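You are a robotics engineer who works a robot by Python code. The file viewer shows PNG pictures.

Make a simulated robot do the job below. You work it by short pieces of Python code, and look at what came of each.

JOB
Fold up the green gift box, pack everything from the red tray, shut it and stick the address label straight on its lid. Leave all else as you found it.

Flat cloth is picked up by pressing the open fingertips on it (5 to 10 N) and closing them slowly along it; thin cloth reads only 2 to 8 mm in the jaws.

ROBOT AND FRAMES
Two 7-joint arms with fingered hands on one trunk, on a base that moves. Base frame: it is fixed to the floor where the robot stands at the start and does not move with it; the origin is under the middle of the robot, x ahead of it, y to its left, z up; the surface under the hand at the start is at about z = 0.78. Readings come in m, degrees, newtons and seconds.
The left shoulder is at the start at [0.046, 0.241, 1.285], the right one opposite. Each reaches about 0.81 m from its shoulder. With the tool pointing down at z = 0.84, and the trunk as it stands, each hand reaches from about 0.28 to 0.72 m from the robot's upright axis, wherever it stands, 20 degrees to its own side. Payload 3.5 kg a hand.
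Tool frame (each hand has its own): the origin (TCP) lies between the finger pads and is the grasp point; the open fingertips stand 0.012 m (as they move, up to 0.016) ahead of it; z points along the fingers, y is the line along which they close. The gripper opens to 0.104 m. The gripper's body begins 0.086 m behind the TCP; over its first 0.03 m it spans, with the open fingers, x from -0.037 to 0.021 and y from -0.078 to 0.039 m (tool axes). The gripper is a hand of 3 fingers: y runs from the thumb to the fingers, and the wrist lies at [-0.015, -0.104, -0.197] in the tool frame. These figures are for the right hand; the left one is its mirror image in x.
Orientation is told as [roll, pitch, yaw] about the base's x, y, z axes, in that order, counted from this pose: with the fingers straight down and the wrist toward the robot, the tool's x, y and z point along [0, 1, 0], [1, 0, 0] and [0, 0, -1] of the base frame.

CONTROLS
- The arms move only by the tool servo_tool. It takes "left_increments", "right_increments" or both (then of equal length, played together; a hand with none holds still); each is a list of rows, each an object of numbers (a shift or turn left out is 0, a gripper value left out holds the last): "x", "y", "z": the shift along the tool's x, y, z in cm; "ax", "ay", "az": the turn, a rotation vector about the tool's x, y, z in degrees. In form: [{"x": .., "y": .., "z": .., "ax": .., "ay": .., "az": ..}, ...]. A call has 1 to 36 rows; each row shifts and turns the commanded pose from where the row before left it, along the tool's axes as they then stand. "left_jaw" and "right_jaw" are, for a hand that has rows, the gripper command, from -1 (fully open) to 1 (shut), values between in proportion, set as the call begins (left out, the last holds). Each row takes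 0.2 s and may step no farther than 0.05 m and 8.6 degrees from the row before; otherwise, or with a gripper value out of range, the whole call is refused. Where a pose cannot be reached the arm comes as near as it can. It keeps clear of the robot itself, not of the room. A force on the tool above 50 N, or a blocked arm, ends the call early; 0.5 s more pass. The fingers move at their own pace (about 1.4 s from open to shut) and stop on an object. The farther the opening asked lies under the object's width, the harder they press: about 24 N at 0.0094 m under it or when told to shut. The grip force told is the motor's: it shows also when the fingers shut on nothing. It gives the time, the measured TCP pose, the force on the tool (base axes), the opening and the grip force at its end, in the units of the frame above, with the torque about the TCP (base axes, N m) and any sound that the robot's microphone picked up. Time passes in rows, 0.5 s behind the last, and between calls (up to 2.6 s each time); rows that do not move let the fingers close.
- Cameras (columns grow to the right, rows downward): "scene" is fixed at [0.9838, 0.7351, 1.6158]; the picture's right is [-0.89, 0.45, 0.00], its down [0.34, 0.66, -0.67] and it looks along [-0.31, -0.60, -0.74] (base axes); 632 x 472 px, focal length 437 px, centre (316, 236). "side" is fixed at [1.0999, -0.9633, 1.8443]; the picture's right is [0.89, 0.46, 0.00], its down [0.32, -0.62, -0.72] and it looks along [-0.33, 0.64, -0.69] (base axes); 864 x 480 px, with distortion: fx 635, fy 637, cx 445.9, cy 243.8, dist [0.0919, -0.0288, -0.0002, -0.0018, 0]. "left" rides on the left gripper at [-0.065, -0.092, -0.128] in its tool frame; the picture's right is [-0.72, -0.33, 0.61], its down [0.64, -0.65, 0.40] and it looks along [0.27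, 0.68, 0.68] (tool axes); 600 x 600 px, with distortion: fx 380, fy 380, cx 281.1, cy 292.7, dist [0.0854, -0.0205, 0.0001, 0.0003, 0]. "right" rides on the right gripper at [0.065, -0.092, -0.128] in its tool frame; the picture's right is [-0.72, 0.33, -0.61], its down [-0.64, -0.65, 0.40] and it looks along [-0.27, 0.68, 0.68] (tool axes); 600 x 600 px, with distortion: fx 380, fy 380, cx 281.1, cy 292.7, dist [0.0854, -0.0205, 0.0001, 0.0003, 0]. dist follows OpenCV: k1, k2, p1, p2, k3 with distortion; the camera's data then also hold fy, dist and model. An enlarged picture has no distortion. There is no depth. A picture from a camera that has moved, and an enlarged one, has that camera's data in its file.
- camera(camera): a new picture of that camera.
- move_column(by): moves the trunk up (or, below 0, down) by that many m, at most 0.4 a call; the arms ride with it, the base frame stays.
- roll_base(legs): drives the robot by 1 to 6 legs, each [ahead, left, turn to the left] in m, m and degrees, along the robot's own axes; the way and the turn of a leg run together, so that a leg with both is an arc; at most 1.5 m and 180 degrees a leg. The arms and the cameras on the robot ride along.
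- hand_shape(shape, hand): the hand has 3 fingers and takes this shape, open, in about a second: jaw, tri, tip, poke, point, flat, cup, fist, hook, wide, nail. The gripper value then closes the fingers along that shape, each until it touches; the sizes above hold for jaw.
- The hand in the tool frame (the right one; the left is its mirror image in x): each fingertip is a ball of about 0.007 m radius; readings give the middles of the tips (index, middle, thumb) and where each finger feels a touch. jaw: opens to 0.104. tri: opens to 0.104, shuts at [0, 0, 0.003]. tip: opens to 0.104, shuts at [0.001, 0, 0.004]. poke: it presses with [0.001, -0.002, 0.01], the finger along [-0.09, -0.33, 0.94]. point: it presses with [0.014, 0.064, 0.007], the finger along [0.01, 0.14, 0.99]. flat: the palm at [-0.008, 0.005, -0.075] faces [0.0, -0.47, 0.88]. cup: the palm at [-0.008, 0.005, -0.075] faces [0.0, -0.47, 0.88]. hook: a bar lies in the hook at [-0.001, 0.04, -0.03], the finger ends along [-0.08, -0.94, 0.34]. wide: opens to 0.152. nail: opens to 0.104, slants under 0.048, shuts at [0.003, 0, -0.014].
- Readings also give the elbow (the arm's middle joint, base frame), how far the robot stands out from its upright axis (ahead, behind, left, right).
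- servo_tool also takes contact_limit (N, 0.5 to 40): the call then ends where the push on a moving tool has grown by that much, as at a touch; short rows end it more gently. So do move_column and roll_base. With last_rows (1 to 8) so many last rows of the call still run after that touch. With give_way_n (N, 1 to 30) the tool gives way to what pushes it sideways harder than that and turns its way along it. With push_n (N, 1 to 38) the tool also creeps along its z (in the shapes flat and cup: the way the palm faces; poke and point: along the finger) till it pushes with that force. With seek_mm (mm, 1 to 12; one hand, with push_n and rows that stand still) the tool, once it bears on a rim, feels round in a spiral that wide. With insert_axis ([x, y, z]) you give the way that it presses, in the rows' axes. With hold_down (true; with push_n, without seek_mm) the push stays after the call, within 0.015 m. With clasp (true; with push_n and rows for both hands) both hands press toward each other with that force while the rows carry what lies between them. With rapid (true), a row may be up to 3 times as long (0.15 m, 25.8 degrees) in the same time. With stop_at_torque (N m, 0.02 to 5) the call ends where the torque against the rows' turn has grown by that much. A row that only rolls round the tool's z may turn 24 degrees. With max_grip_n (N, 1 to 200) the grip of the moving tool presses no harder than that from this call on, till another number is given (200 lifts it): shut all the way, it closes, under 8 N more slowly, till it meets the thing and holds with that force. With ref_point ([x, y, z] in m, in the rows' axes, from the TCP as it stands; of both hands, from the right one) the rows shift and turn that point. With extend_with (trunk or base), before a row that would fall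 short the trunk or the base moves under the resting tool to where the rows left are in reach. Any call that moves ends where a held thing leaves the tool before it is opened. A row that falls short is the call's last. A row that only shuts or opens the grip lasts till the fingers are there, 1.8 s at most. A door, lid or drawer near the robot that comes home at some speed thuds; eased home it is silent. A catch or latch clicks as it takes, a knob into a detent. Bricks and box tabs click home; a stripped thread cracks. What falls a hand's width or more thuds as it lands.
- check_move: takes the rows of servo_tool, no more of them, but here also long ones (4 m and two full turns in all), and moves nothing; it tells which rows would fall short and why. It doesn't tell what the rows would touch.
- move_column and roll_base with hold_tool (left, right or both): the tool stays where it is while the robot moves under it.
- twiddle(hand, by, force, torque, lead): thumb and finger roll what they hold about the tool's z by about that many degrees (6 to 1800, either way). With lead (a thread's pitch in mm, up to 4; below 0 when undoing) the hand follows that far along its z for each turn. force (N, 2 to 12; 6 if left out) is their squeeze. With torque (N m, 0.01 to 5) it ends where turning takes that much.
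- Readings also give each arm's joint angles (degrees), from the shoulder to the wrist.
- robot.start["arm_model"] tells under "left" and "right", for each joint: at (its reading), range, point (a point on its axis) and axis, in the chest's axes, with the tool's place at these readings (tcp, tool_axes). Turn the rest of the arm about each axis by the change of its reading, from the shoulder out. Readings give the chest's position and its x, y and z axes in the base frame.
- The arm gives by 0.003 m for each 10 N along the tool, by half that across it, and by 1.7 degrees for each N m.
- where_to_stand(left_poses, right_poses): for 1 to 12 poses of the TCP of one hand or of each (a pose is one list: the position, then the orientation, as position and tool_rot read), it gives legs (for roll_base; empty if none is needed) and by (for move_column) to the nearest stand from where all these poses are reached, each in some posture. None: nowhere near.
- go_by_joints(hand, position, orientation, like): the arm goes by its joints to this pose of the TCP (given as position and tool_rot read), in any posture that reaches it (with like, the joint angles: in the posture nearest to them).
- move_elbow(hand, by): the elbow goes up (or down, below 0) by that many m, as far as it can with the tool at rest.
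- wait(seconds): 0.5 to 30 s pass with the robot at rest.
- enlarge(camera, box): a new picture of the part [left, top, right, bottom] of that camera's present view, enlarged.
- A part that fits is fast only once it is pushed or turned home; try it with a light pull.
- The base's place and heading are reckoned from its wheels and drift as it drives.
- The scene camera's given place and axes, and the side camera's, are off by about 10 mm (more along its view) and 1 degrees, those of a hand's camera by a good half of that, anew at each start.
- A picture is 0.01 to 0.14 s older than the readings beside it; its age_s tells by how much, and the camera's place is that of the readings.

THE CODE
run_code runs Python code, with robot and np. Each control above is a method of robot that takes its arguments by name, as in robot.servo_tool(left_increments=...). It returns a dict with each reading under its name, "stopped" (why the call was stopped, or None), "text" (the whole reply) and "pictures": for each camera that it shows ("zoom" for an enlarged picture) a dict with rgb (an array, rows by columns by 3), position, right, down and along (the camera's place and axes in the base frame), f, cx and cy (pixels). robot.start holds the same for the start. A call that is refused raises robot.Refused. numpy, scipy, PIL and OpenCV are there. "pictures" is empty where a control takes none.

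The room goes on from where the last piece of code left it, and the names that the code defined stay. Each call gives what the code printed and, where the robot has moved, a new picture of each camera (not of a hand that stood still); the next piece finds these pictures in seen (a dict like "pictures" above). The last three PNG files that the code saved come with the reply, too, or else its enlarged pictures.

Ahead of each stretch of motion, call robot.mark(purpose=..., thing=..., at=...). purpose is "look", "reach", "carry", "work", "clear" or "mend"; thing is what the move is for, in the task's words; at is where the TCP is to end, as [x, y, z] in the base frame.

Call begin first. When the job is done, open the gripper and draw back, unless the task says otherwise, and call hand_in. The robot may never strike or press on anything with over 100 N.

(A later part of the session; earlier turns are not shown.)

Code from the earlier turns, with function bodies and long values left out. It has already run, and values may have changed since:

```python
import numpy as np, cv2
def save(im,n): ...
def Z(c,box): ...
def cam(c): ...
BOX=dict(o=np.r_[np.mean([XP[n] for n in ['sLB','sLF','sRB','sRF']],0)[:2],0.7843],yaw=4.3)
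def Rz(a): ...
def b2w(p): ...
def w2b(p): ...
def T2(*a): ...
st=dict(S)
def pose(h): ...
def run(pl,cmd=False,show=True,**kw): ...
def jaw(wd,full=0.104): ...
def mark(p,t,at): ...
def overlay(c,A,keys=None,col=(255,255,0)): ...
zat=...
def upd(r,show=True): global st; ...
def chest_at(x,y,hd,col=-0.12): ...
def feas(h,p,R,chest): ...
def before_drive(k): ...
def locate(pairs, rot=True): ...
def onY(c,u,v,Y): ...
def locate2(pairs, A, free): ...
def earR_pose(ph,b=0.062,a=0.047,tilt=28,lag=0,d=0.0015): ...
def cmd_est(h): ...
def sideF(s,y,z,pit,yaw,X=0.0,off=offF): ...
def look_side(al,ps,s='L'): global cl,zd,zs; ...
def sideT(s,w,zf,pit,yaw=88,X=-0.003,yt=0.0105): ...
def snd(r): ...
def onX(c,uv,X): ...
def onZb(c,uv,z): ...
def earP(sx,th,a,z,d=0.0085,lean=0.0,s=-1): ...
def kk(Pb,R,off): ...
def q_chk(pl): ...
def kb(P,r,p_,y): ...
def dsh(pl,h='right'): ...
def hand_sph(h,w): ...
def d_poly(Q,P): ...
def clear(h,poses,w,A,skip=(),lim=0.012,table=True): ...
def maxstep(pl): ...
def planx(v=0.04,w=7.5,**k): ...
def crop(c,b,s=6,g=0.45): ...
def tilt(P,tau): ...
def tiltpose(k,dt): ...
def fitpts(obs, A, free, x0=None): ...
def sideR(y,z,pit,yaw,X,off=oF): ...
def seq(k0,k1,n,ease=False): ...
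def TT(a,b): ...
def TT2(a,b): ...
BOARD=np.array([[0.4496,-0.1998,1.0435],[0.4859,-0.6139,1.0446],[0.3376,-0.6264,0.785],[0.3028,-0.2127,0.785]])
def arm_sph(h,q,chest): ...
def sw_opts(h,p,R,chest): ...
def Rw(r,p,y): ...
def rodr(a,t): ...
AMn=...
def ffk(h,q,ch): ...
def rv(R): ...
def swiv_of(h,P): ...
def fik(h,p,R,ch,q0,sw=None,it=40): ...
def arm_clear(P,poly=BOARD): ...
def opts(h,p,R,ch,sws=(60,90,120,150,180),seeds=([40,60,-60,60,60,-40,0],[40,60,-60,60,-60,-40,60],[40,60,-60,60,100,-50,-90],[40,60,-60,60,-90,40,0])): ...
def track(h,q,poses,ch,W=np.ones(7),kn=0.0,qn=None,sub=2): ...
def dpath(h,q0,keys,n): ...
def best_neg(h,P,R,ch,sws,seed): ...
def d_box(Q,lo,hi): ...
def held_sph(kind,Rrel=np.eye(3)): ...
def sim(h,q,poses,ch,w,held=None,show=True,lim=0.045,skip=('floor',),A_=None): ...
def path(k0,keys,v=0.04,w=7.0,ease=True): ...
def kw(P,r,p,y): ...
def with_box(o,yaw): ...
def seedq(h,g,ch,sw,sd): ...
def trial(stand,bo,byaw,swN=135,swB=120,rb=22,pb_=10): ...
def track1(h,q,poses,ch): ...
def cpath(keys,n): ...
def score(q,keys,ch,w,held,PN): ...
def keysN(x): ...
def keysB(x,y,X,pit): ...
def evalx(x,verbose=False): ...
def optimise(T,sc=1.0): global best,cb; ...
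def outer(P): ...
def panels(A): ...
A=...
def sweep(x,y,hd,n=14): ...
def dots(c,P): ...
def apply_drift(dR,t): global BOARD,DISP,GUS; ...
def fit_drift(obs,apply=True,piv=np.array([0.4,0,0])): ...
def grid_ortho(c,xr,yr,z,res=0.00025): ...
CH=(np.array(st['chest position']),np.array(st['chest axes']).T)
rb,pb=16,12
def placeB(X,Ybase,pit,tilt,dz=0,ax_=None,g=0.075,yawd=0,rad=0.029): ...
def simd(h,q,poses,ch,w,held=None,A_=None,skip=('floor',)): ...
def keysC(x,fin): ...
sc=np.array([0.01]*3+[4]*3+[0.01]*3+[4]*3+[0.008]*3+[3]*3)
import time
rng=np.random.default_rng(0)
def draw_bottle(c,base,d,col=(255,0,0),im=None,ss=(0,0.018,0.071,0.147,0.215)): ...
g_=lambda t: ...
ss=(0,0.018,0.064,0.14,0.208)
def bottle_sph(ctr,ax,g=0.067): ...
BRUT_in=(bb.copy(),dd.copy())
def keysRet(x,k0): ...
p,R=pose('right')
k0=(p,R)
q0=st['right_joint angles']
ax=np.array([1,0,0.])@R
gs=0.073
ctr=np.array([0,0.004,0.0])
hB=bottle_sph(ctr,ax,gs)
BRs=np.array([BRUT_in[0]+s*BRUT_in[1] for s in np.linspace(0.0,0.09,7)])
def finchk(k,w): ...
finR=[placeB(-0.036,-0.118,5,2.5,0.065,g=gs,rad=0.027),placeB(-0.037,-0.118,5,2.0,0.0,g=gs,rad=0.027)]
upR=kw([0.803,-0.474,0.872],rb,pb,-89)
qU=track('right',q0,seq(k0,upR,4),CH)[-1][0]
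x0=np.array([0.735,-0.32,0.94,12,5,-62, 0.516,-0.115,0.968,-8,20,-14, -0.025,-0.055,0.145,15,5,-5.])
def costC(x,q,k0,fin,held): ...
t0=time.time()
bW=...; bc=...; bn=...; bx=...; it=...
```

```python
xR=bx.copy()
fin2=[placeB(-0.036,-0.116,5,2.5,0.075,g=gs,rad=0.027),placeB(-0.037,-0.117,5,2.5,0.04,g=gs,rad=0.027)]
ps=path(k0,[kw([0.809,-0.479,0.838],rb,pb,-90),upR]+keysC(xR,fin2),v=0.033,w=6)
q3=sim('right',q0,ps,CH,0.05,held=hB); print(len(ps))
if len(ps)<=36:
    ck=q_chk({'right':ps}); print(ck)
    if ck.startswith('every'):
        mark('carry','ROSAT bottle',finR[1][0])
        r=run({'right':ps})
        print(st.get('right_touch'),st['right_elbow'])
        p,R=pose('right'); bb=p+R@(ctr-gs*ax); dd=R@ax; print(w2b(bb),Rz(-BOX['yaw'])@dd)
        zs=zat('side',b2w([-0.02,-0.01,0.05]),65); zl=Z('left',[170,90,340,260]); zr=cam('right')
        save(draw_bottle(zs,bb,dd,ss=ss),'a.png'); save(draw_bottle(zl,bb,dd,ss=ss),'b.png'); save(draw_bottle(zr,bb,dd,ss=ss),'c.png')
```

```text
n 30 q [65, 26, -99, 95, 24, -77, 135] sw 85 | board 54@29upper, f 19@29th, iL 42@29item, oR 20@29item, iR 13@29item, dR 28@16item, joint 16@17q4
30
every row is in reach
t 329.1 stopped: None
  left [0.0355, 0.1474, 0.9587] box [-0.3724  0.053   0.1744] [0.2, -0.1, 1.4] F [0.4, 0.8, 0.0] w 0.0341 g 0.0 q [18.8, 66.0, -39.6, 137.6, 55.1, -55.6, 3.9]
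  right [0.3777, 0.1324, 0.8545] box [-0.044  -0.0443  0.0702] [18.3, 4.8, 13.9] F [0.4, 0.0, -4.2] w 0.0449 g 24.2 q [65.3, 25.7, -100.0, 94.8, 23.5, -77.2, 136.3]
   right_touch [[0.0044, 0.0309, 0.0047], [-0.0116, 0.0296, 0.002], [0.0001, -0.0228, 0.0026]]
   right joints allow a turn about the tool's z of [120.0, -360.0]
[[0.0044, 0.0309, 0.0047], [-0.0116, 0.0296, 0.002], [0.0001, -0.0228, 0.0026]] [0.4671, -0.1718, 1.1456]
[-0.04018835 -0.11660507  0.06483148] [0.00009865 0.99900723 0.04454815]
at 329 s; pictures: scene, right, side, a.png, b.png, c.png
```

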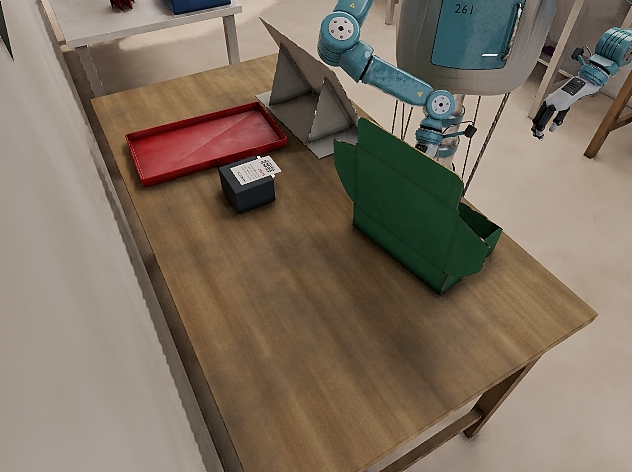

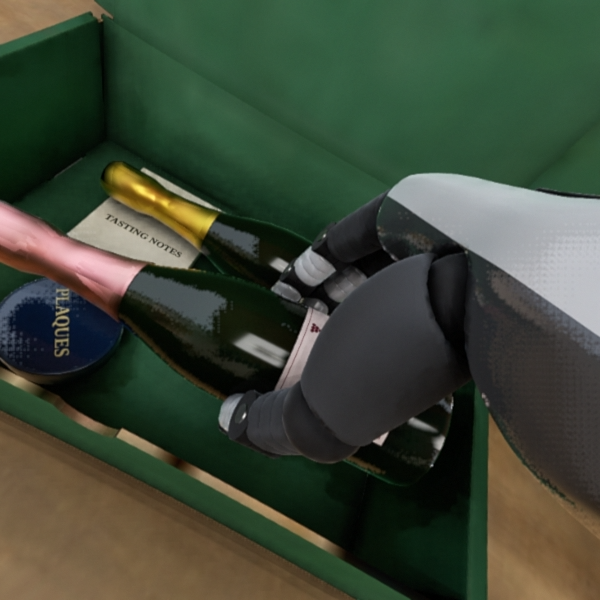

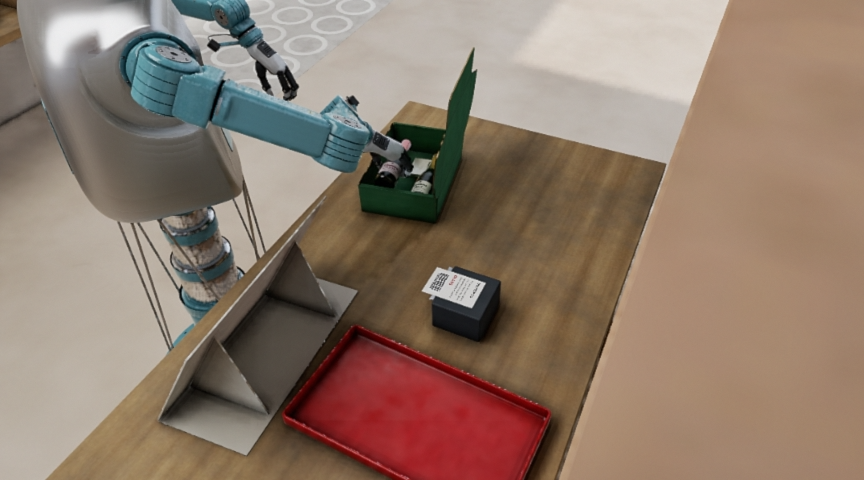

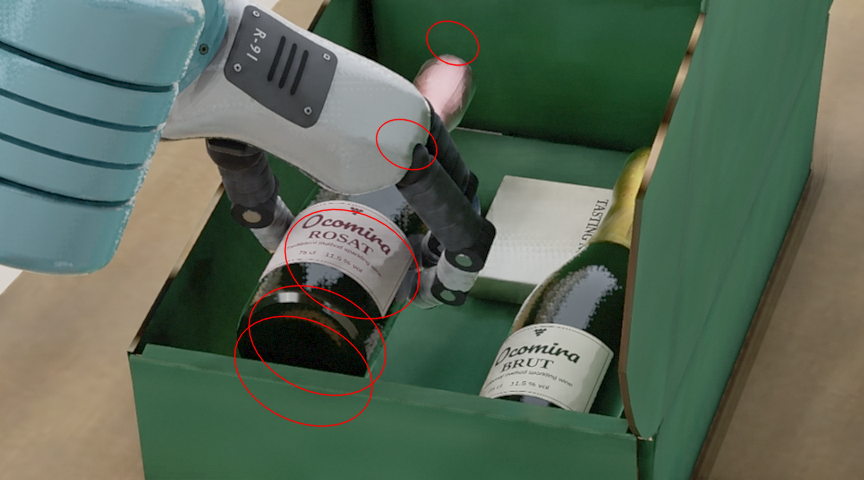

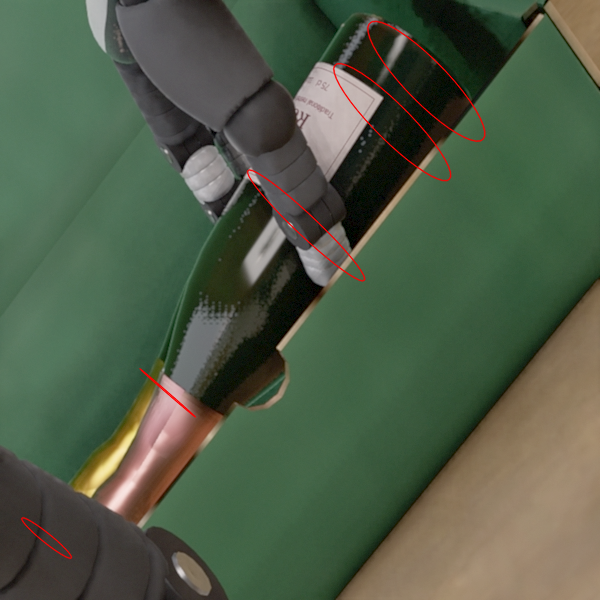

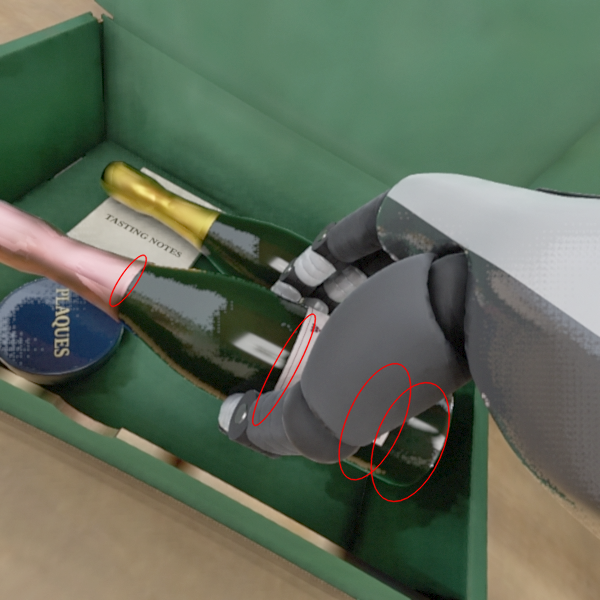

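```python
f1=T2((zl,193,397),(zr,134,293)); b1=T2((zl,413,72),(zs,305,345)); b2_=T2((zl,413,72),(zr,420,436))
print(w2b(f1),w2b(b1),w2b(b2_))
bb=(b1+b2_)/2; dd=f1-bb; print(np.linalg.norm(dd)); dd/=np.linalg.norm(dd); print(Rz(-BOX['yaw'])@dd)
save(draw_bottle(zs,bb,dd,ss=ss),'a.png'); save(draw_bottle(zl,bb,dd,ss=ss),'b.png'); save(draw_bottle(zr,bb,dd,ss=ss),'c.png')
p,R=pose('right')
ax=dd@R; gs=float((p-bb)@dd); ctr=(bb+gs*dd-p)@R; print(gs,ctr,ax)
hB=bottle_sph(ctr,ax,gs)
q0=st['right_joint angles']
for tl in(2,0,-1.5):
    gE=placeB(-0.037,-0.117,5,tl,dz=0.0+max(0,2-tl)*0.0026,g=gs,rad=0.027); print(tl,w2b(gE[0]),finchk(gE,0.062))
    q4=sim('right',q0,seq(pose('right'),gE,6),CH,0.062,held=hB)
```

```text
[-0.0401307   0.01974404  0.06245957] [-0.04093345 -0.11371105  0.07321827] [-0.04135554 -0.11653245  0.07273337]
0.13527896884168467
[ 0.00749411  0.9969457  -0.07773749]
0.0708364405790496 [-0.00098661  0.00362167  0.00223981] [0.9223695  0.01248365 0.38610705]
2 [-0.04039701 -0.04630271  0.03222128] {'brut': (2, 'mid'), 'f': (4, 'thP'), 'iR': (24, 'palm')}
  n 6 q [60, 27, -101, 91, 14, -68, 143] sw 87 | board 29@5upper, f 5@2thP, iL 40@0item, oR 20@5item, iR 13@5item, joint 29@5q7
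0 [-0.04039691 -0.04616356  0.03495093] {'brut': (3, 'mid'), 'f': (5, 'thP'), 'iR': (29, 'palm')}
  n 6 q [61, 27, -101, 91, 16, -70, 141] sw 87 | board 33@5upper, f 6@3thP, iL 40@0item, oR 20@5item, iR 13@5item, joint 31@5q7
-1.5 [-0.04039682 -0.04611582  0.03699581] {'brut': (5, 'mid'), 'f': (5, 'thP'), 'iR': (33, 'palm')}
  n 6 q [62, 26, -101, 91, 18, -71, 139] sw 87 | board 37@5upper, f 6@3thP, iL 40@0item, oR 20@5item, iR 13@5item, joint 33@5q7
at 329 s; pictures: a.png, b.png, c.png
```

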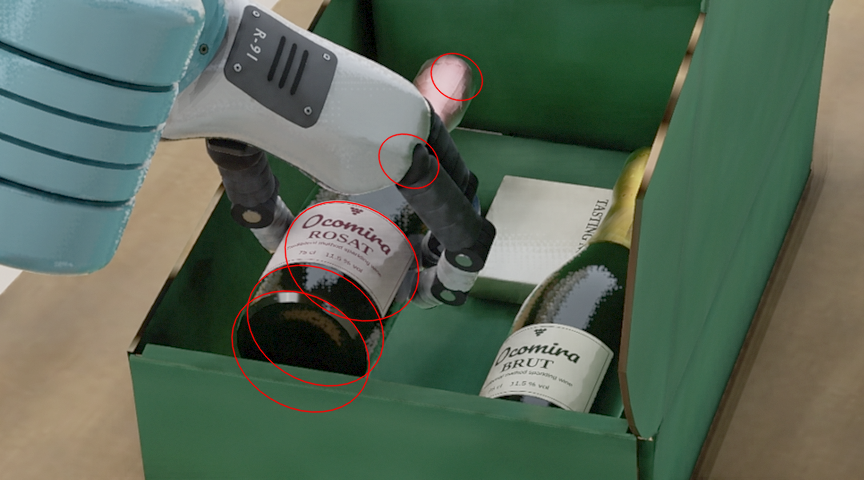

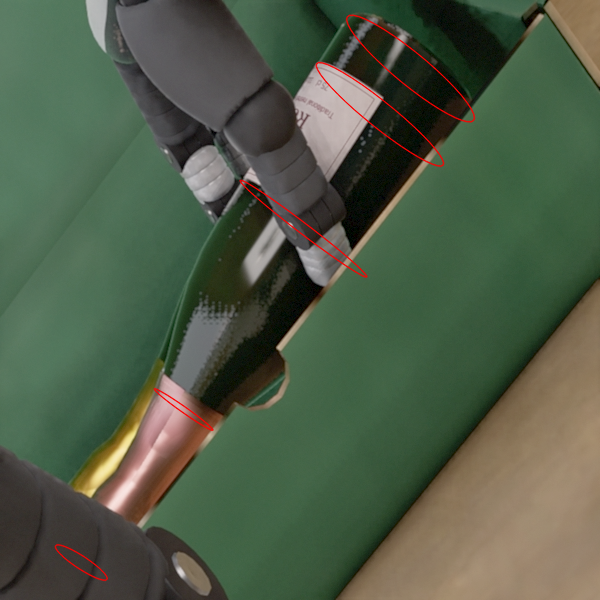

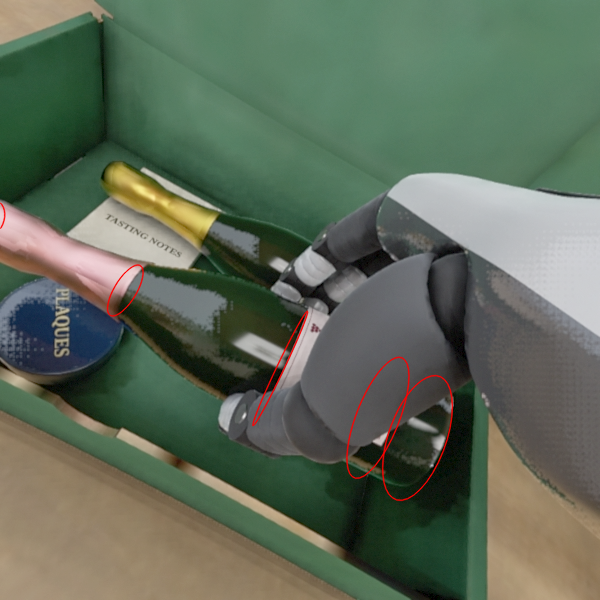

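```python
gE=placeB(-0.037,-0.117,5,1.5,dz=-0.003,g=gs,rad=0.027)
mark('carry','ROSAT bottle',gE[0])
r=run({'right':seq(pose('right'),gE,9)},contact_limit=4)
print(st.get('right_touch'),st['right_wrist_torque'],st['right_elbow'])
p,R=pose('right'); bb=p+R@(ctr-gs*ax); dd=R@ax; print(w2b(bb),Rz(-BOX['yaw'])@dd)
zs=zat('side',b2w([-0.02,-0.01,0.05]),65); save(draw_bottle(zs,bb,dd,ss=ss),'a.png')
```

```text
t 331.4 stopped: None
  left [0.0353, 0.1471, 0.9586] box [-0.3727  0.0528  0.1743] [0.2, -0.1, 1.4] F [0.1, 0.3, 0.5] w 0.0341 g 0.1 q [18.8, 65.9, -39.6, 137.6, 55.1, -55.6, 3.9]
  right [0.3829, 0.1321, 0.8142] box [-0.039  -0.0458  0.0299] [24.4, 4.7, 14.6] F [-0.1, -0.7, -2.2] w 0.0449 g 23.9 q [58.9, 26.6, -100.5, 89.6, 13.2, -67.9, 141.8]
   right_touch [[0.0047, 0.0298, 0.0053], [-0.0107, 0.0295, 0.0023], [0.0003, -0.0231, 0.0028]]
   right joints allow a turn about the tool's z of [120.0, -80.0]
[[0.0047, 0.0298, 0.0053], [-0.0107, 0.0295, 0.0023], [0.0003, -0.0231, 0.0028]] [-0.04, 0.0, -0.02] [0.4595, -0.1917, 1.1223]
[-0.0359297  -0.11655514  0.02516006] [0.00413819 0.99959114 0.02829175]
at 331 s; pictures: scene, right, side, a.png
```

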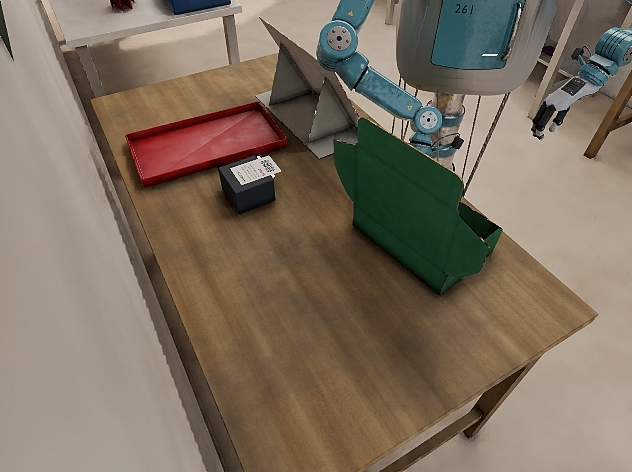

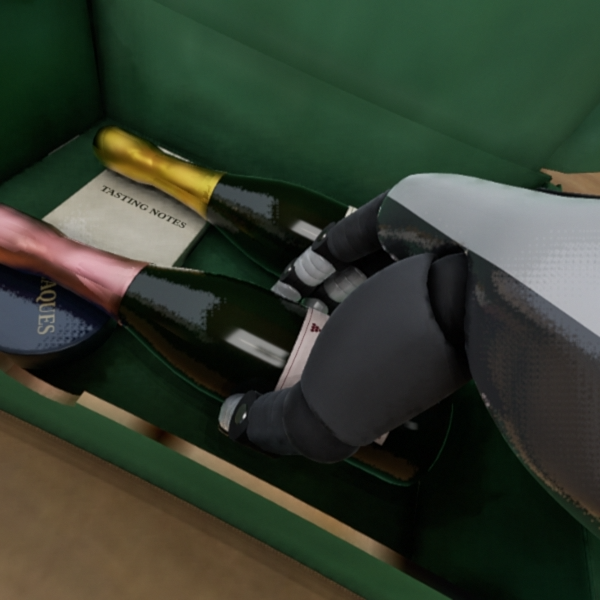

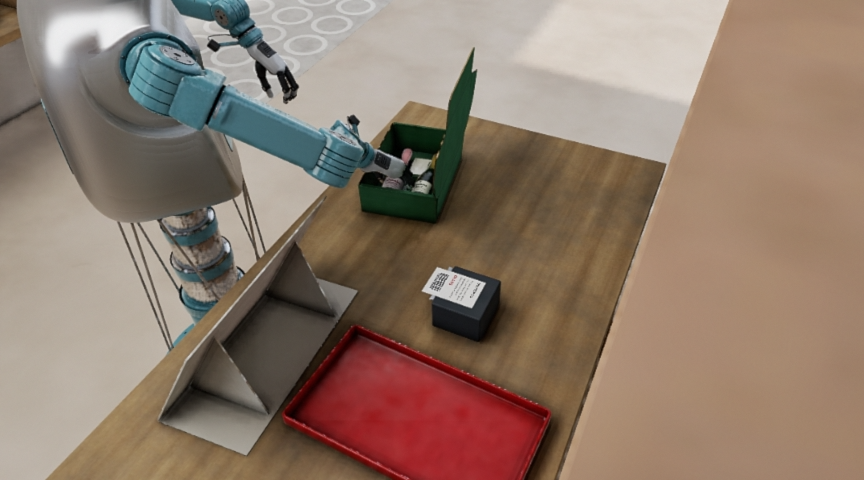

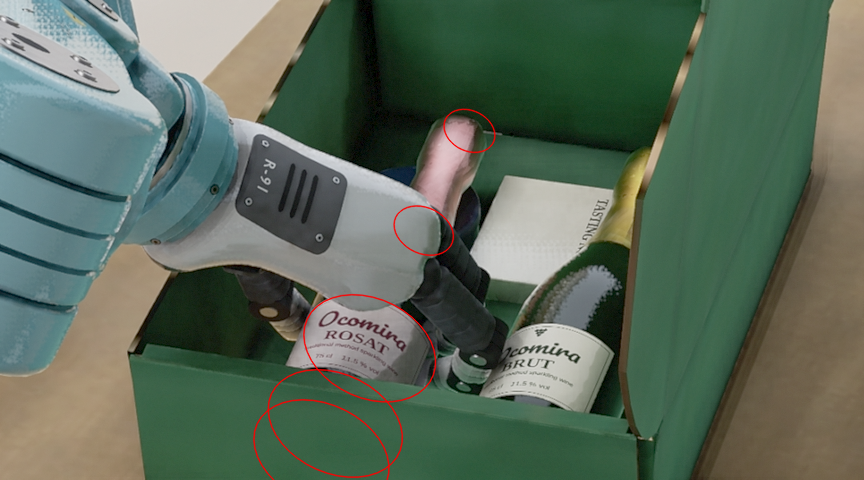

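```python
mark('clear','ROSAT bottle',pose('right')[0])
r=upd(robot.servo_tool(right_increments=[{}],right_jaw=jaw(0.062)))
print(st.get('right_touch'),st['right_fingertips'])
zs=zat('side',b2w([-0.02,-0.01,0.05]),65); save(draw_bottle(zs,bb,dd,ss=ss),'a.png')
PN=panels(A)
for k in('lid','tuck','dL','dR','f','b','iL','oL'): print(k,np.round(PN[k],4).tolist())
```

```text
t 332.9 stopped: None
  left [0.0353, 0.147, 0.9585] box [-0.3727  0.0527  0.1742] [0.2, -0.1, 1.4] F [-1.1, 0.1, 1.1] w 0.0341 g 0.0 q [18.8, 65.9, -39.6, 137.6, 55.0, -55.6, 3.9]
  right [0.3828, 0.1321, 0.8143] box [-0.0391 -0.0458  0.03  ] [24.4, 4.6, 14.6] F [0.3, 0.1, 0.4] w 0.0679 g 0.1 q [58.9, 26.5, -100.4, 89.6, 13.2, -68.0, 141.8]
   left_mean force [-0.27, -0.02, 0.05]
   right_mean force [-0.39, -0.62, -0.31]
   right joints allow a turn about the tool's z of [120.0, -80.0]
None [[0.0061, 0.0379, 0.0043], [-0.0105, 0.0466, 0.0043], [-0.0006, -0.0394, 0.0027]]
lid [[0.1039, -0.132, 0.0812], [0.1192, -0.132, 0.2681], [0.1192, 0.132, 0.2681], [0.1039, 0.132, 0.0812]]
tuck [[0.1193, -0.126, 0.2696], [0.1239, -0.126, 0.3264], [0.125, -0.12, 0.3394], [0.1254, -0.107, 0.3444], [0.1254, 0.107, 0.3444], [0.125, 0.12, 0.3394], [0.1239, 0.126, 0.3264], [0.1193, 0.126, 0.2696]]
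dL [[0.1041, 0.132, 0.0832], [0.1046, 0.151, 0.0902], [0.1058, 0.167, 0.1042], [0.1074, 0.183, 0.1241], [0.1106, 0.205, 0.1627], [0.1165, 0.205, 0.2357], [0.1186, 0.132, 0.2616]]
dR [[0.1041, -0.132, 0.0832], [0.1046, -0.151, 0.0902], [0.1058, -0.167, 0.1042], [0.1074, -0.183, 0.1241], [0.1106, -0.205, 0.1627], [0.1165, -0.205, 0.2357], [0.1186, -0.132, 0.2616]]
f [[-0.0975, -0.14, 0.0], [-0.1031, -0.14, 0.0803], [-0.1031, 0.14, 0.0803], [-0.0975, 0.14, 0.0]]
b [[0.0975, -0.14, 0.0], [0.1038, -0.14, 0.0803], [0.1038, 0.14, 0.0803], [0.0975, 0.14, 0.0]]
iL [[-0.093, 0.1355, 0.0835], [-0.09, 0.1355, 0.004], [0.09, 0.1355, 0.004], [0.093, 0.1355, 0.0835]]
oL [[-0.0965, 0.1425, 0.0], [-0.0965, 0.1425, 0.0835], [0.0965, 0.1425, 0.0835], [0.0965, 0.1425, 0.0]]
at 333 s; pictures: scene, right, side, a.png
```

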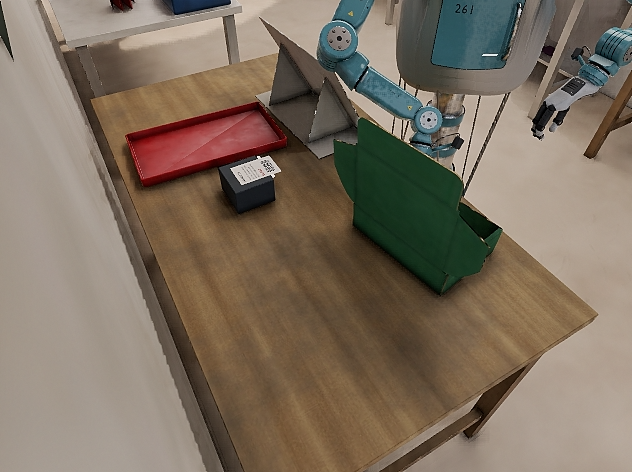

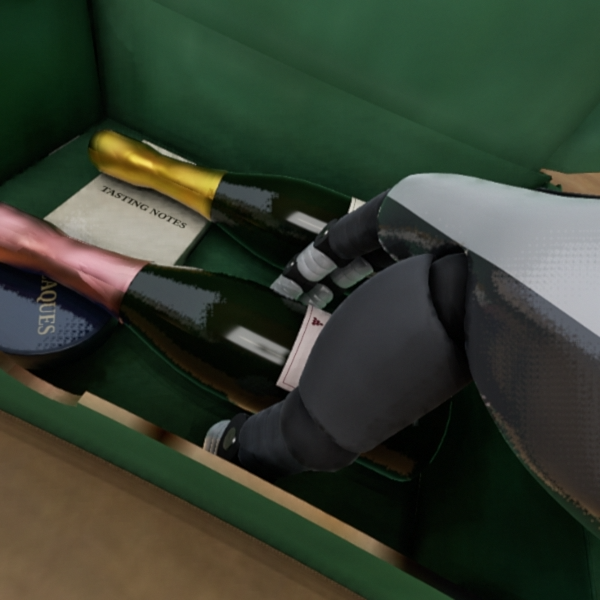

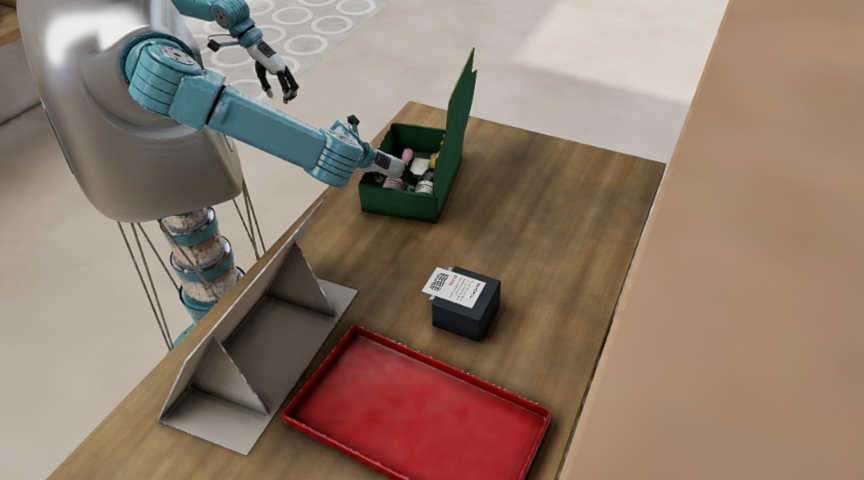

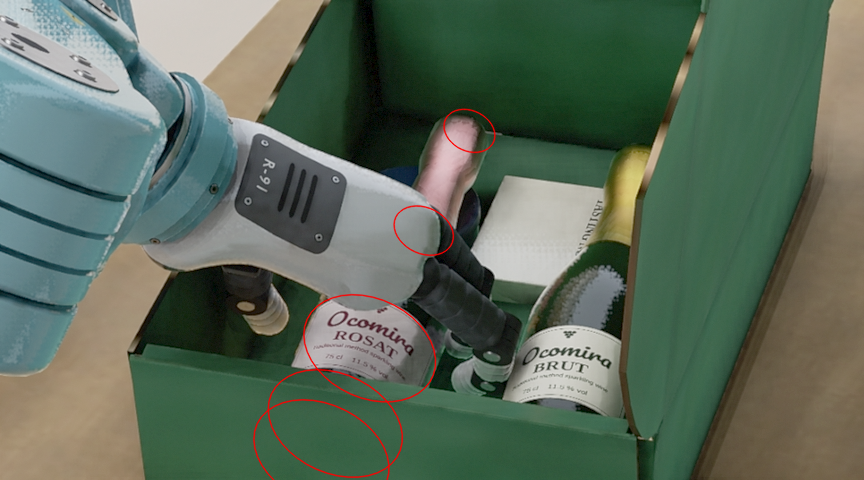

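```python
ks=['lid','tuck','d','b','f','o']
a=zat('side',b2w([0.05,0,0.17]),170); b=zat('scene',b2w([0.05,0,0.17]),130); cl=cam('left')
save(overlay(a,A,keys=ks),'a.png'); save(overlay(b,A,keys=ks),'b.png'); save(overlay(cl,A,keys=ks),'c.png')
```

```text
at 333 s; pictures: a.png, b.png, c.png
```

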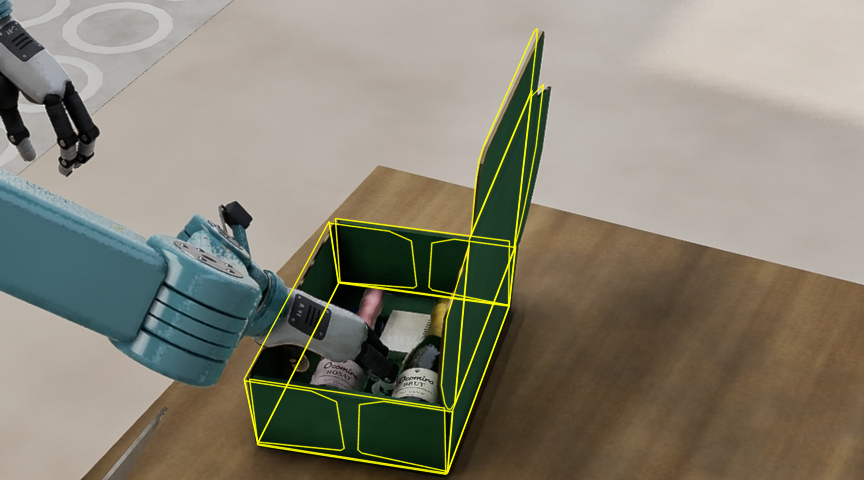

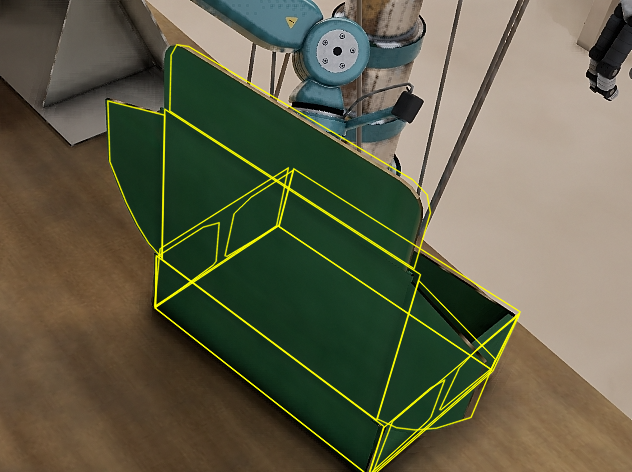

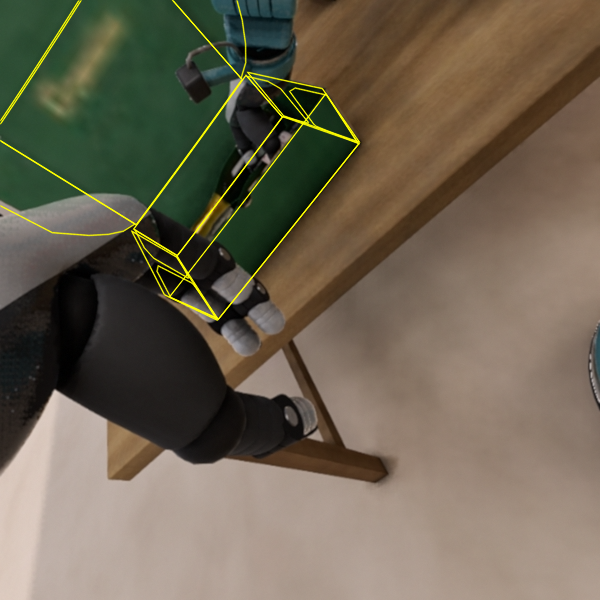

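```python
A['lid']=-0.9
def lidA(phi,th=0,psi=0,b=None,thR=None):
    B=dict(A); b=A['b'] if b is None else b; B['b']=b; B['lid']=phi+(90-b); B['dL']=th; B['dR']=th if thR is None else thR; B['tuck']=psi; return B
def hinge(b): return np.array([0.0975+0.0815*np.cos(np.radians(b)),0,0.0815*np.sin(np.radians(b))])
def flap_pose(h,phi,th,s=0.143,w=0.058,al=55,toe=15,b=None,back=0):
    sg=1 if h=='left' else -1; b=A['b'] if b is None else b
    f,t,a_,to=np.radians([phi,th,al,toe]); S=np.array([-np.sin(f),0,np.cos(f)]); M=np.array([-np.cos(f),0,-np.sin(f)]); Y=np.array([0,sg,0.])
    W=np.cos(t)*Y+np.sin(t)*M; N=np.cos(t)*M-np.sin(t)*Y
    P=hinge(b)+s*S+0.132*Y+w*W
    z0=-(np.sin(a_)*S+np.cos(a_)*W); z=np.cos(to)*z0+np.sin(to)*N; y=-np.cos(to)*N+np.sin(to)*z0
    R=np.c_[np.cross(y,z),y,z]
    return (b2w(P-0.0035*z-back*z0),Rz(BOX['yaw'])@R)
PHI0=A['lid']-(90-A['b']); print(PHI0)
def fold_keys(al=55,toe0=5,toe1=18,phiE=48,dal=0,n1=14,n2=8):
    K=[]
    for u in np.linspace(0,1,n1+1): K.append(dict(phi=PHI0+(5-PHI0)*min(1,u*3),th=97*u,al=al,toe=toe0+(toe1-toe0)*u))
    for u in np.linspace(0,1,n2+1)[1:]: K.append(dict(phi=5+(phiE-5)*u,th=97-4*u,al=al+dal*u,toe=toe1))
    return K
def armpts(h,qq,ch,w):
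    a_,R_,P,_=ffk(h,qq,ch); Hs,r_,nm=hand_sph(h,w); s1=np.linspace(0.2,1,6)[:,None]; s2=np.linspace(0.15,1,7)[:,None]
    return np.vstack([a_+Hs@R_.T,P[1]*(1-s1)+P[3]*s1,P[3]*(1-s2)+P[5]*s2]),np.r_[r_,[0.058]*6,[0.047]*7],list(nm)+['upper']*6+['fore']*7,P
def test_stand(Xa,Ya,col,K,sw=(60,60),dh=0,show=True):
    xy=b2w([Xa,Ya,0]); ch=chest_at(xy[0],xy[1],BOX['yaw']+dh,col); out={}
    for h,s_ in zip(('left','right'),sw):
        ps=[flap_pose(h,**k) for k in K]
        q,e,P=seedq(h,ps[0],ch,s_,np.array([40,50,-60,90,40,-50,20.]))
        o=track(h,q,ps,ch,sub=1); out[h]=o
    worst={}
    for i,k in enumerate(K):
        G={h:armpts(h,out[h][i][0],ch,0.003) for h in out}
        D=np.linalg.norm(G['left'][0][:,None]-G['right'][0][None],axis=2)-G['left'][1][:,None]-G['right'][1][None]; j=np.unravel_index(D.argmin(),D.shape)
        vals={'LR':(D.min(),G['left'][2][j[0]]+'/'+G['right'][2][j[1]])}
        d=d_poly(G['right'][0],BOARD)-G['right'][1]; vals['board']=(d.min(),G['right'][2][d.argmin()])
        PN=panels(lidA(k['phi'],k['th']))
        for h in out:
            Q,r_,nm,P=G[h]; Qb=w2b(Q)
            for pn in('lid','tuck','f','oL','oR'):
                d=d_poly(Qb,PN[pn])-r_-0.0015; vals[pn+h[0]]=(d.min(),nm[d.argmin()])
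            m=np.array([n in('fore','wrist','cam') for n in nm]); d=np.linalg.norm(Q[m,:2]-xy[:2],axis=1)-r_[m]; vals['axis'+h[0]]=(d.min(),'')
            qq=out[h][i][0]; mg=np.minimum(qq-AMn[h]['lo'],AMn[h]['hi']-qq); vals['j'+h[0]]=(mg.min()/1000,'q%d'%(mg.argmin()+1)); vals['e'+h[0]]=(-out[h][i][2],'')
        for kk_,v in vals.items():
            if kk_ not in worst or v[0]<worst[kk_][0]: worst[kk_]=(v[0],i,v[1])
    if show:
        print('stand',xy[:2].round(3),col,sw,'|',', '.join('%s %.0f@%d%s'%(k,v[0]*1000,v[1],v[2]) for k,v in worst.items() if not(k[0]=='e' and v[0]>-0.002) and (v[0]<0.05 or k in('LR','board','axisr'))))
        for i in(0,14,len(K)-1): print('    ',out['right'][i][0].round(0).astype(int).tolist(),'sw %.0f'%swiv_of('right',out['right'][i][1]),'elbow',out['right'][i][1][3].round(2))
    return out,worst,ch
K=fold_keys()
for Xa in(-0.45,-0.50):
    for col in(0,0.1):
        for sw in(40,80):
            test_stand(Xa,0,col,K,(sw,sw))
```

```text
-5.4
stand [-0.027  0.077] 0 (40, 40) | LR 48@14fore/fore, board 60@0fore, lidl 43@20idx, fl 40@22thP, oLl 23@22mid, jl 0@21q7, el -43@22, lidr 43@18idx, fr 40@22thP, oRr 23@22mid, axisr 152@22, jr 0@21q7, er -43@22
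     [44, 31, -24, 84, 61, -73, 30] sw 40 elbow [ 0.29 -0.24  1.1 ]
     [22, -1, -35, 116, -33, -110, 122] sw 10 elbow [ 0.18 -0.1   1.01]
     [-5, 15, -50, 102, -82, -72, 172] sw 4 elbow [ 0.06 -0.21  0.99]
stand [-0.027  0.077] 0 (80, 80) | LR 47@14fore/fore, board 93@14upper, lidl 36@14idx, fl 38@22thP, oLl 22@22mid, jl 0@14q6, el -52@22, lidr 36@14idx, fr 38@22thP, oRr 22@22mid, axisr 158@22, jr 0@14q6, er -52@22
     [69, 49, -71, 84, 86, -47, 39] sw 80 elbow [ 0.32 -0.3   1.2 ]
     [51, 23, -68, 116, 9, -115, 165] sw 56 elbow [ 0.31 -0.18  1.1 ]
     [3, 21, -62, 102, -74, -82, 172] sw 18 elbow [ 0.11 -0.22  1.  ]
stand [-0.027  0.077] 0.1 (40, 40) | LR 36@22cam/cam, board 98@0fore, lidl 43@17idx, fl 23@22thP, oLl 12@22mid, jl 0@20q7, el -123@22, lidr 43@16idx, fr 23@22thP, oRr 12@22mid, axisr 127@16, jr 0@20q7, er -123@22
     [38, 27, -26, 72, 61, -61, 19] sw 40 elbow [ 0.28 -0.23  1.17]
     [5, -15, -20, 104, -47, -80, 117] sw -16 elbow [ 0.08 -0.05  1.1 ]
     [-4, 8, -45, 74, -95, -66, 172] sw -1 elbow [ 0.06 -0.17  1.09]
stand [-0.027  0.077] 0.1 (80, 80) | LR 36@22cam/cam, board 116@2fore, lidl 43@14idx, fl 24@22thP, oLl 12@22mid, jl 0@18q7, el -122@22, lidr 43@14idx, fr 24@22thP, oRr 12@22mid, axisr 153@22, jr 0@18q7, er -122@22
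     [58, 42, -71, 72, 88, -38, 28] sw 80 elbow [ 0.31 -0.27  1.25]
     [29, 16, -56, 104, -14, -103, 153] sw 36 elbow [ 0.22 -0.17  1.12]
     [-2, 10, -50, 74, -91, -69, 172] sw 4 elbow [ 0.07 -0.18  1.09]
stand [-0.075  0.065] 0 (40, 40) | LR 48@14fore/fore, board 80@1fore, lidl 43@15idx, fl 40@22thP, oLl 24@22mid, jl 0@21q7, el -40@22, lidr 43@18idx, fr 40@22thP, oRr 24@22mid, axisr 186@22, jr 0@21q7, er -40@22
     [55, 27, -29, 66, 64, -69, 23] sw 40 elbow [ 0.28 -0.22  1.13]
     [31, 2, -35, 105, -25, -108, 127] sw 17 elbow [ 0.18 -0.11  1.03]
     [2, 13, -49, 96, -77, -69, 172] sw 13 elbow [ 0.05 -0.2   0.99]
stand [-0.075  0.065] 0 (80, 80) | LR 48@14fore/fore, board 105@0fore, lidl 43@15idx, fl 39@22thP, oLl 23@22mid, jl 0@16q7, el -48@22, lidr 43@14idx, fr 39@22thP, oRr 23@22mid, axisr 196@22, jr 0@16q7, er -48@22
     [74, 40, -75, 66, 95, -47, 28] sw 80 elbow [ 0.3  -0.27  1.21]
     [60, 23, -73, 105, 16, -111, 167] sw 64 elbow [ 0.29 -0.19  1.13]
     [8, 18, -57, 96, -72, -76, 172] sw 22 elbow [ 0.08 -0.22  0.99]
stand [-0.075  0.065] 0.1 (40, 40) | LR 35@22cam/cam, board 108@1fore, lidl 43@15idx, fl 23@22thP, oLl 12@22mid, jl 0@20q7, el -123@22, lidr 43@16idx, fr 23@22thP, oRr 12@22mid, axisr 164@20, jr 0@20q7, er -123@22
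     [51, 22, -31, 51, 67, -57, 10] sw 40 elbow [ 0.27 -0.2   1.21]
     [17, -8, -24, 93, -39, -84, 124] sw -3 elbow [ 0.1  -0.08  1.1 ]
     [3, 5, -43, 67, -93, -62, 172] sw 5 elbow [ 0.04 -0.16  1.08]
stand [-0.075  0.065] 0.1 (80, 80) | LR 35@22cam/cam, board 121@2fore, lidl 43@16idx, fl 23@22thP, oLl 12@22mid, jl 0@17q7, el -123@22, lidr 43@16idx, fr 23@22thP, oRr 12@22mid, axisr 181@22, jr 0@17q7, er -123@22
     [65, 32, -74, 51, 101, -40, 12] sw 80 elbow [ 0.29 -0.23  1.26]
     [42, 18, -65, 93, -2, -98, 161] sw 50 elbow [ 0.23 -0.18  1.16]
     [4, 6, -46, 67, -90, -65, 172] sw 9 elbow [ 0.05 -0.16  1.08]
at 333 s; pictures: none, as the robot has not moved
```

```python
a_,R_,P_,Ax_=ffk('right',st['right_joint angles'],CH); print('flange axis in tool',(Ax_[6]@R_).round(2))
def fold_keys(al0,al1,al2,toe0,toe1,toe2,phiE=46,n1=10,n2=6,thE=102,s=0.138,w=0.057):
    K=[]
    for u in np.linspace(0,1,n1+1): K.append(dict(phi=PHI0+(4-PHI0)*min(1,u*3),th=thE*u,al=al0+(al1-al0)*u,toe=toe0+(toe1-toe0)*u,s=s,w=w))
    for u in np.linspace(0,1,n2+1)[1:]: K.append(dict(phi=4+(phiE-4)*u,th=thE-(thE-94)*u,al=al1+(al2-al1)*u,toe=toe1+(toe2-toe1)*u,s=s,w=w))
    return K
def ev_right(x,show=False):
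    al0,al1,al2,t0_,t1,t2,Xa,col,sw=x
    K=fold_keys(al0,al1,al2,t0_,t1,t2); xy=b2w([Xa,0,0]); ch=chest_at(xy[0],xy[1],BOX['yaw'],col); h='right'
    ps=[flap_pose(h,**k) for k in K]
    q,e,P=fik(h,*ps[0],ch,np.array([50,35,-50,80,50,-50,20.]),sw,it=30)
    o=track(h,q,ps,ch,sub=1); W={}
    def nt(k,v): W[k]=min(W.get(k,9e9),v)
    for i in range(0,len(K),2):
        Q,r_,nm,P=armpts(h,o[i][0],ch,0.003); Qb=w2b(Q); PN=panels(lidA(K[i]['phi'],K[i]['th']))
        nt('mid',(-Qb[:,1]-r_).min()); nt('board',(d_poly(Q,BOARD)-r_).min())
        for pn in('lid','tuck','f','oR'): nt(pn,(d_poly(Qb,PN[pn])-r_).min())
        m=np.array([n in('fore','wrist','cam') for n in nm]); nt('axis',(np.linalg.norm(Q[m,:2]-xy[:2],axis=1)-r_[m]).min())
        nt('joint',np.minimum(o[i][0]-AMn[h]['lo'],AMn[h]['hi']-o[i][0]).min()); nt('err',-o[i][2]); nt('sw',swiv_of(h,P))
    c=max(0,20-W['joint'])*0.6-W['err']*1000+max(0,0.035-W['mid'])*500+max(0,0.05-W['board'])*500+max(0,0.2-W['axis'])*200+max(0,30-W['sw'])*0.2
    c+=sum(max(0,0.015-W[k])*600 for k in('lid','tuck','f','oR'))
    c+=0.004*(t0_**2+t1**2+t2**2)+0.002*((al1-al0)**2+(al2-al1)**2)+abs(col)*8+max(0,t1-38)+max(0,t2-38)+max(0,al2-85)
    if show:
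        print(np.round(x,2).tolist(),'%.2f'%c,{k:round(float(v),3) for k,v in W.items()})
        for i in(0,5,10,13,16): print('    ',o[i][0].round(0).astype(int).tolist(),'sw %.0f'%swiv_of(h,o[i][1]),'elbow',o[i][1][3].round(2))
    return c
scx=np.array([6,6,6,4,4,4,0.015,0.03,8])
res=[]
for x_ in([30,30,65,-20,35,35,-0.48,0,60],[60,50,80,-10,30,30,-0.48,0,80],[15,15,55,-15,33,33,-0.5,-0.05,50]):
    t0=time.time(); bx=np.array(x_,float); bc=ev_right(bx)
    while time.time()-t0<17:
        x=bx+scx*rng.normal(size=9)*(rng.random(9)<0.45); c=ev_right(x)
        if c<bc: bx,bc=x,c
    ev_right(bx,True); res.append(bx)
```

```text
flange axis in tool [-0.   0.6  0.8]
[57.16, 63.81, 77.93, -24.73, 27.67, 35.1, -0.61, 0.07, 64.28] 12.82 {'mid': 0.05, 'board': 0.1, 'lid': 0.043, 'tuck': 0.042, 'f': 0.069, 'oR': 0.033, 'axis': 0.279, 'joint': 20.161, 'err': -0.0, 'sw': 23.383}
     [60, 22, -60, 43, 59, -15, 37] sw 64 elbow [ 0.18 -0.21  1.21]
     [45, 17, -45, 74, -1, -66, 103] sw 42 elbow [ 0.14 -0.2   1.15]
     [48, 0, -33, 63, -4, -84, 133] sw 23 elbow [ 0.14 -0.11  1.16]
     [29, 10, -36, 84, -10, -69, 139] sw 26 elbow [ 0.08 -0.18  1.1 ]
     [18, 14, -38, 82, -28, -44, 152] sw 28 elbow [ 0.03 -0.22  1.08]
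[54.86, 55.59, 85.05, -17.56, 30.2, 20.59, -0.53, 0.07, 70.86] 11.22 {'mid': 0.051, 'board': 0.09, 'lid': 0.042, 'tuck': 0.022, 'f': 0.067, 'oR': 0.035, 'axis': 0.243, 'joint': 18.293, 'err': -0.0, 'sw': 23.5}
     [54, 37, -62, 71, 50, -25, 55] sw 71 elbow [ 0.23 -0.27  1.2 ]
     [33, 28, -43, 98, 2, -69, 107] sw 45 elbow [ 0.18 -0.25  1.12]
     [31, 8, -36, 94, -10, -89, 138] sw 23 elbow [ 0.15 -0.15  1.09]
     [21, 12, -41, 101, -19, -83, 144] sw 24 elbow [ 0.11 -0.18  1.07]
     [14, 14, -46, 97, -32, -75, 154] sw 24 elbow [ 0.08 -0.2   1.06]
[40.66, 53.21, 81.8, 1.5, 29.01, 19.07, -0.51, 0.05, 48.28] 10.14 {'mid': 0.045, 'board': 0.058, 'lid': 0.042, 'tuck': 0.024, 'f': 0.066, 'oR': 0.034, 'axis': 0.214, 'joint': 20.454, 'err': -0.0, 'sw': 15.064}
     [50, 29, -36, 55, 87, -51, 10] sw 48 elbow [ 0.26 -0.24  1.16]
     [24, 32, -33, 106, 12, -60, 101] sw 44 elbow [ 0.17 -0.27  1.09]
     [25, 4, -33, 102, -19, -93, 133] sw 16 elbow [ 0.15 -0.13  1.06]
     [14, 9, -38, 108, -28, -85, 140] sw 16 elbow [ 0.1  -0.17  1.04]
     [6, 12, -43, 104, -41, -76, 152] sw 15 elbow [ 0.06 -0.19  1.04]
at 333 s; pictures: none, as the robot has not moved
```

```python
_fp=flap_pose
def flap_pose(h,phi,th,s=0.143,w=0.058,al=55,toe=15,b=None,back=0,flip=False):
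    p,R=_fp(h,phi,th,s,w,al,toe,b,back)
    return (p,R@np.diag([-1,-1,1.])) if flip else (p,R)
def ev_flip(x,show=False):
    al0,al1,al2,t0_,t1,t2,Xa,col,sw=x
    K=fold_keys(al0,al1,al2,t0_,t1,t2); xy=b2w([Xa,0,0]); ch=chest_at(xy[0],xy[1],BOX['yaw'],col); h='right'
    ps=[flap_pose(h,flip=True,**k) for k in K]
    q,e,P=fik(h,*ps[-1],ch,np.array([30,60,-70,100,60,-30,-30.]),sw,it=30)
    o=track(h,q,ps[::-1],ch,sub=1)[::-1]; W={}
    def nt(k,v): W[k]=min(W.get(k,9e9),v)
    for i in range(0,len(K),2):
        Q,r_,nm,P=armpts(h,o[i][0],ch,0.003); Qb=w2b(Q); PN=panels(lidA(K[i]['phi'],K[i]['th']))
        nt('mid',(-Qb[:,1]-r_).min()); nt('board',(d_poly(Q,BOARD)-r_).min())
        for pn in('lid','tuck','f','oR'): nt(pn,(d_poly(Qb,PN[pn])-r_).min())
        m=np.array([n in('fore','wrist','cam') for n in nm]); nt('axis',(np.linalg.norm(Q[m,:2]-xy[:2],axis=1)-r_[m]).min())
        nt('joint',np.minimum(o[i][0]-AMn[h]['lo'],AMn[h]['hi']-o[i][0]).min()); nt('err',-o[i][2]); nt('sw',swiv_of(h,P))
    c=max(0,20-W['joint'])*0.6-W['err']*1000+max(0,0.035-W['mid'])*500+max(0,0.05-W['board'])*500+max(0,0.2-W['axis'])*200+max(0,30-W['sw'])*0.2
    c+=sum(max(0,0.015-W[k])*600 for k in('lid','tuck','f','oR'))
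    c+=0.004*(t0_**2+t1**2+t2**2)+0.002*((al1-al0)**2+(al2-al1)**2)+abs(col)*8+max(0,t1-38)+max(0,t2-38)+max(0,al2-85)+max(0,-0.0-(-0.41-Xa))*500
    if show:
        print(np.round(x,2).tolist(),'%.2f'%c,{k:round(float(v),3) for k,v in W.items()})
        for i in(0,5,10,13,16): print('    ',o[i][0].round(0).astype(int).tolist(),'sw %.0f'%swiv_of(h,o[i][1]),'elbow',o[i][1][3].round(2))
    return c
res2=[]
for x_ in([45,50,65,20,-10,0,-0.43,0,80],[60,60,70,15,0,0,-0.44,0,100],[25,35,60,25,-15,-10,-0.45,0,60]):
    t0=time.time(); bx=np.array(x_,float); bc=ev_flip(bx)
    while time.time()-t0<17:
        x=bx+scx*rng.normal(size=9)*(rng.random(9)<0.45); c=ev_flip(x)
        if c<bc: bx,bc=x,c
    ev_flip(bx,True); res2.append(bx)
```

```text
[34.07, 54.93, 68.26, 16.21, -7.97, 6.42, -0.4, 0.02, 72.05] 140.93 {'mid': 0.055, 'board': 0.057, 'lid': 0.037, 'tuck': 0.044, 'f': 0.067, 'oR': 0.045, 'axis': 0.264, 'joint': 0.0, 'err': -0.122, 'sw': 68.043}
     [19, 147, -32, 144, 161, -51, -29] sw 143 elbow [ 0.13 -0.31  1.55]
     [72, 61, -92, 99, 139, -43, -147] sw 97 elbow [ 0.34 -0.34  1.24]
     [48, 45, -69, 129, 21, -66, -7] sw 68 elbow [ 0.33 -0.28  1.15]
     [27, 55, -70, 133, -14, -42, -1] sw 72 elbow [ 0.26 -0.34  1.13]
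     [0, 52, -54, 119, -74, -15, 31] sw 72 elbow [ 0.18 -0.35  1.11]
[65.96, 48.8, 72.02, 13.64, 0.0, -0.45, -0.44, -0.01, 85.72] 134.20 {'mid': -0.039, 'board': 0.064, 'lid': 0.038, 'tuck': 0.043, 'f': 0.068, 'oR': 0.045, 'axis': 0.221, 'joint': 0.0, 'err': -0.083, 'sw': 85.25}
     [-66, -23, -143, 2, 151, -115, -172] sw 151 elbow [-0.2  -0.08  1.21]
     [88, 51, -101, 87, 141, -57, -133] sw 99 elbow [ 0.34 -0.3   1.25]
     [70, 52, -90, 127, 18, -48, 5] sw 86 elbow [ 0.33 -0.31  1.19]
     [53, 57, -89, 132, -12, -43, 11] sw 85 elbow [ 0.28 -0.34  1.15]
     [37, 57, -88, 126, -44, -38, 21] sw 86 elbow [ 0.25 -0.35  1.12]
[25.54, 30.73, 83.91, 16.61, -17.41, -8.62, -0.44, -0.05, 59.93] 150.03 {'mid': 0.039, 'board': 0.034, 'lid': 0.032, 'tuck': 0.03, 'f': 0.075, 'oR': 0.046, 'axis': 0.249, 'joint': 0.0, 'err': -0.121, 'sw': 44.232}
     [170, 94, -147, 144, -4, 12, -52] sw 80 elbow [ 0.2  -0.43  1.22]
     [121, 56, -147, 108, 27, 35, -28] sw 125 elbow [ 0.33 -0.33  1.28]
     [35, 29, -57, 135, -12, -85, -25] sw 44 elbow [ 0.27 -0.22  1.  ]
     [27, 40, -55, 142, -5, -72, -21] sw 50 elbow [ 0.24 -0.29  1.01]
     [21, 50, -56, 141, 0, -55, -19] sw 60 elbow [ 0.22 -0.33  1.03]
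at 333 s; pictures: none, as the robot has not moved
```

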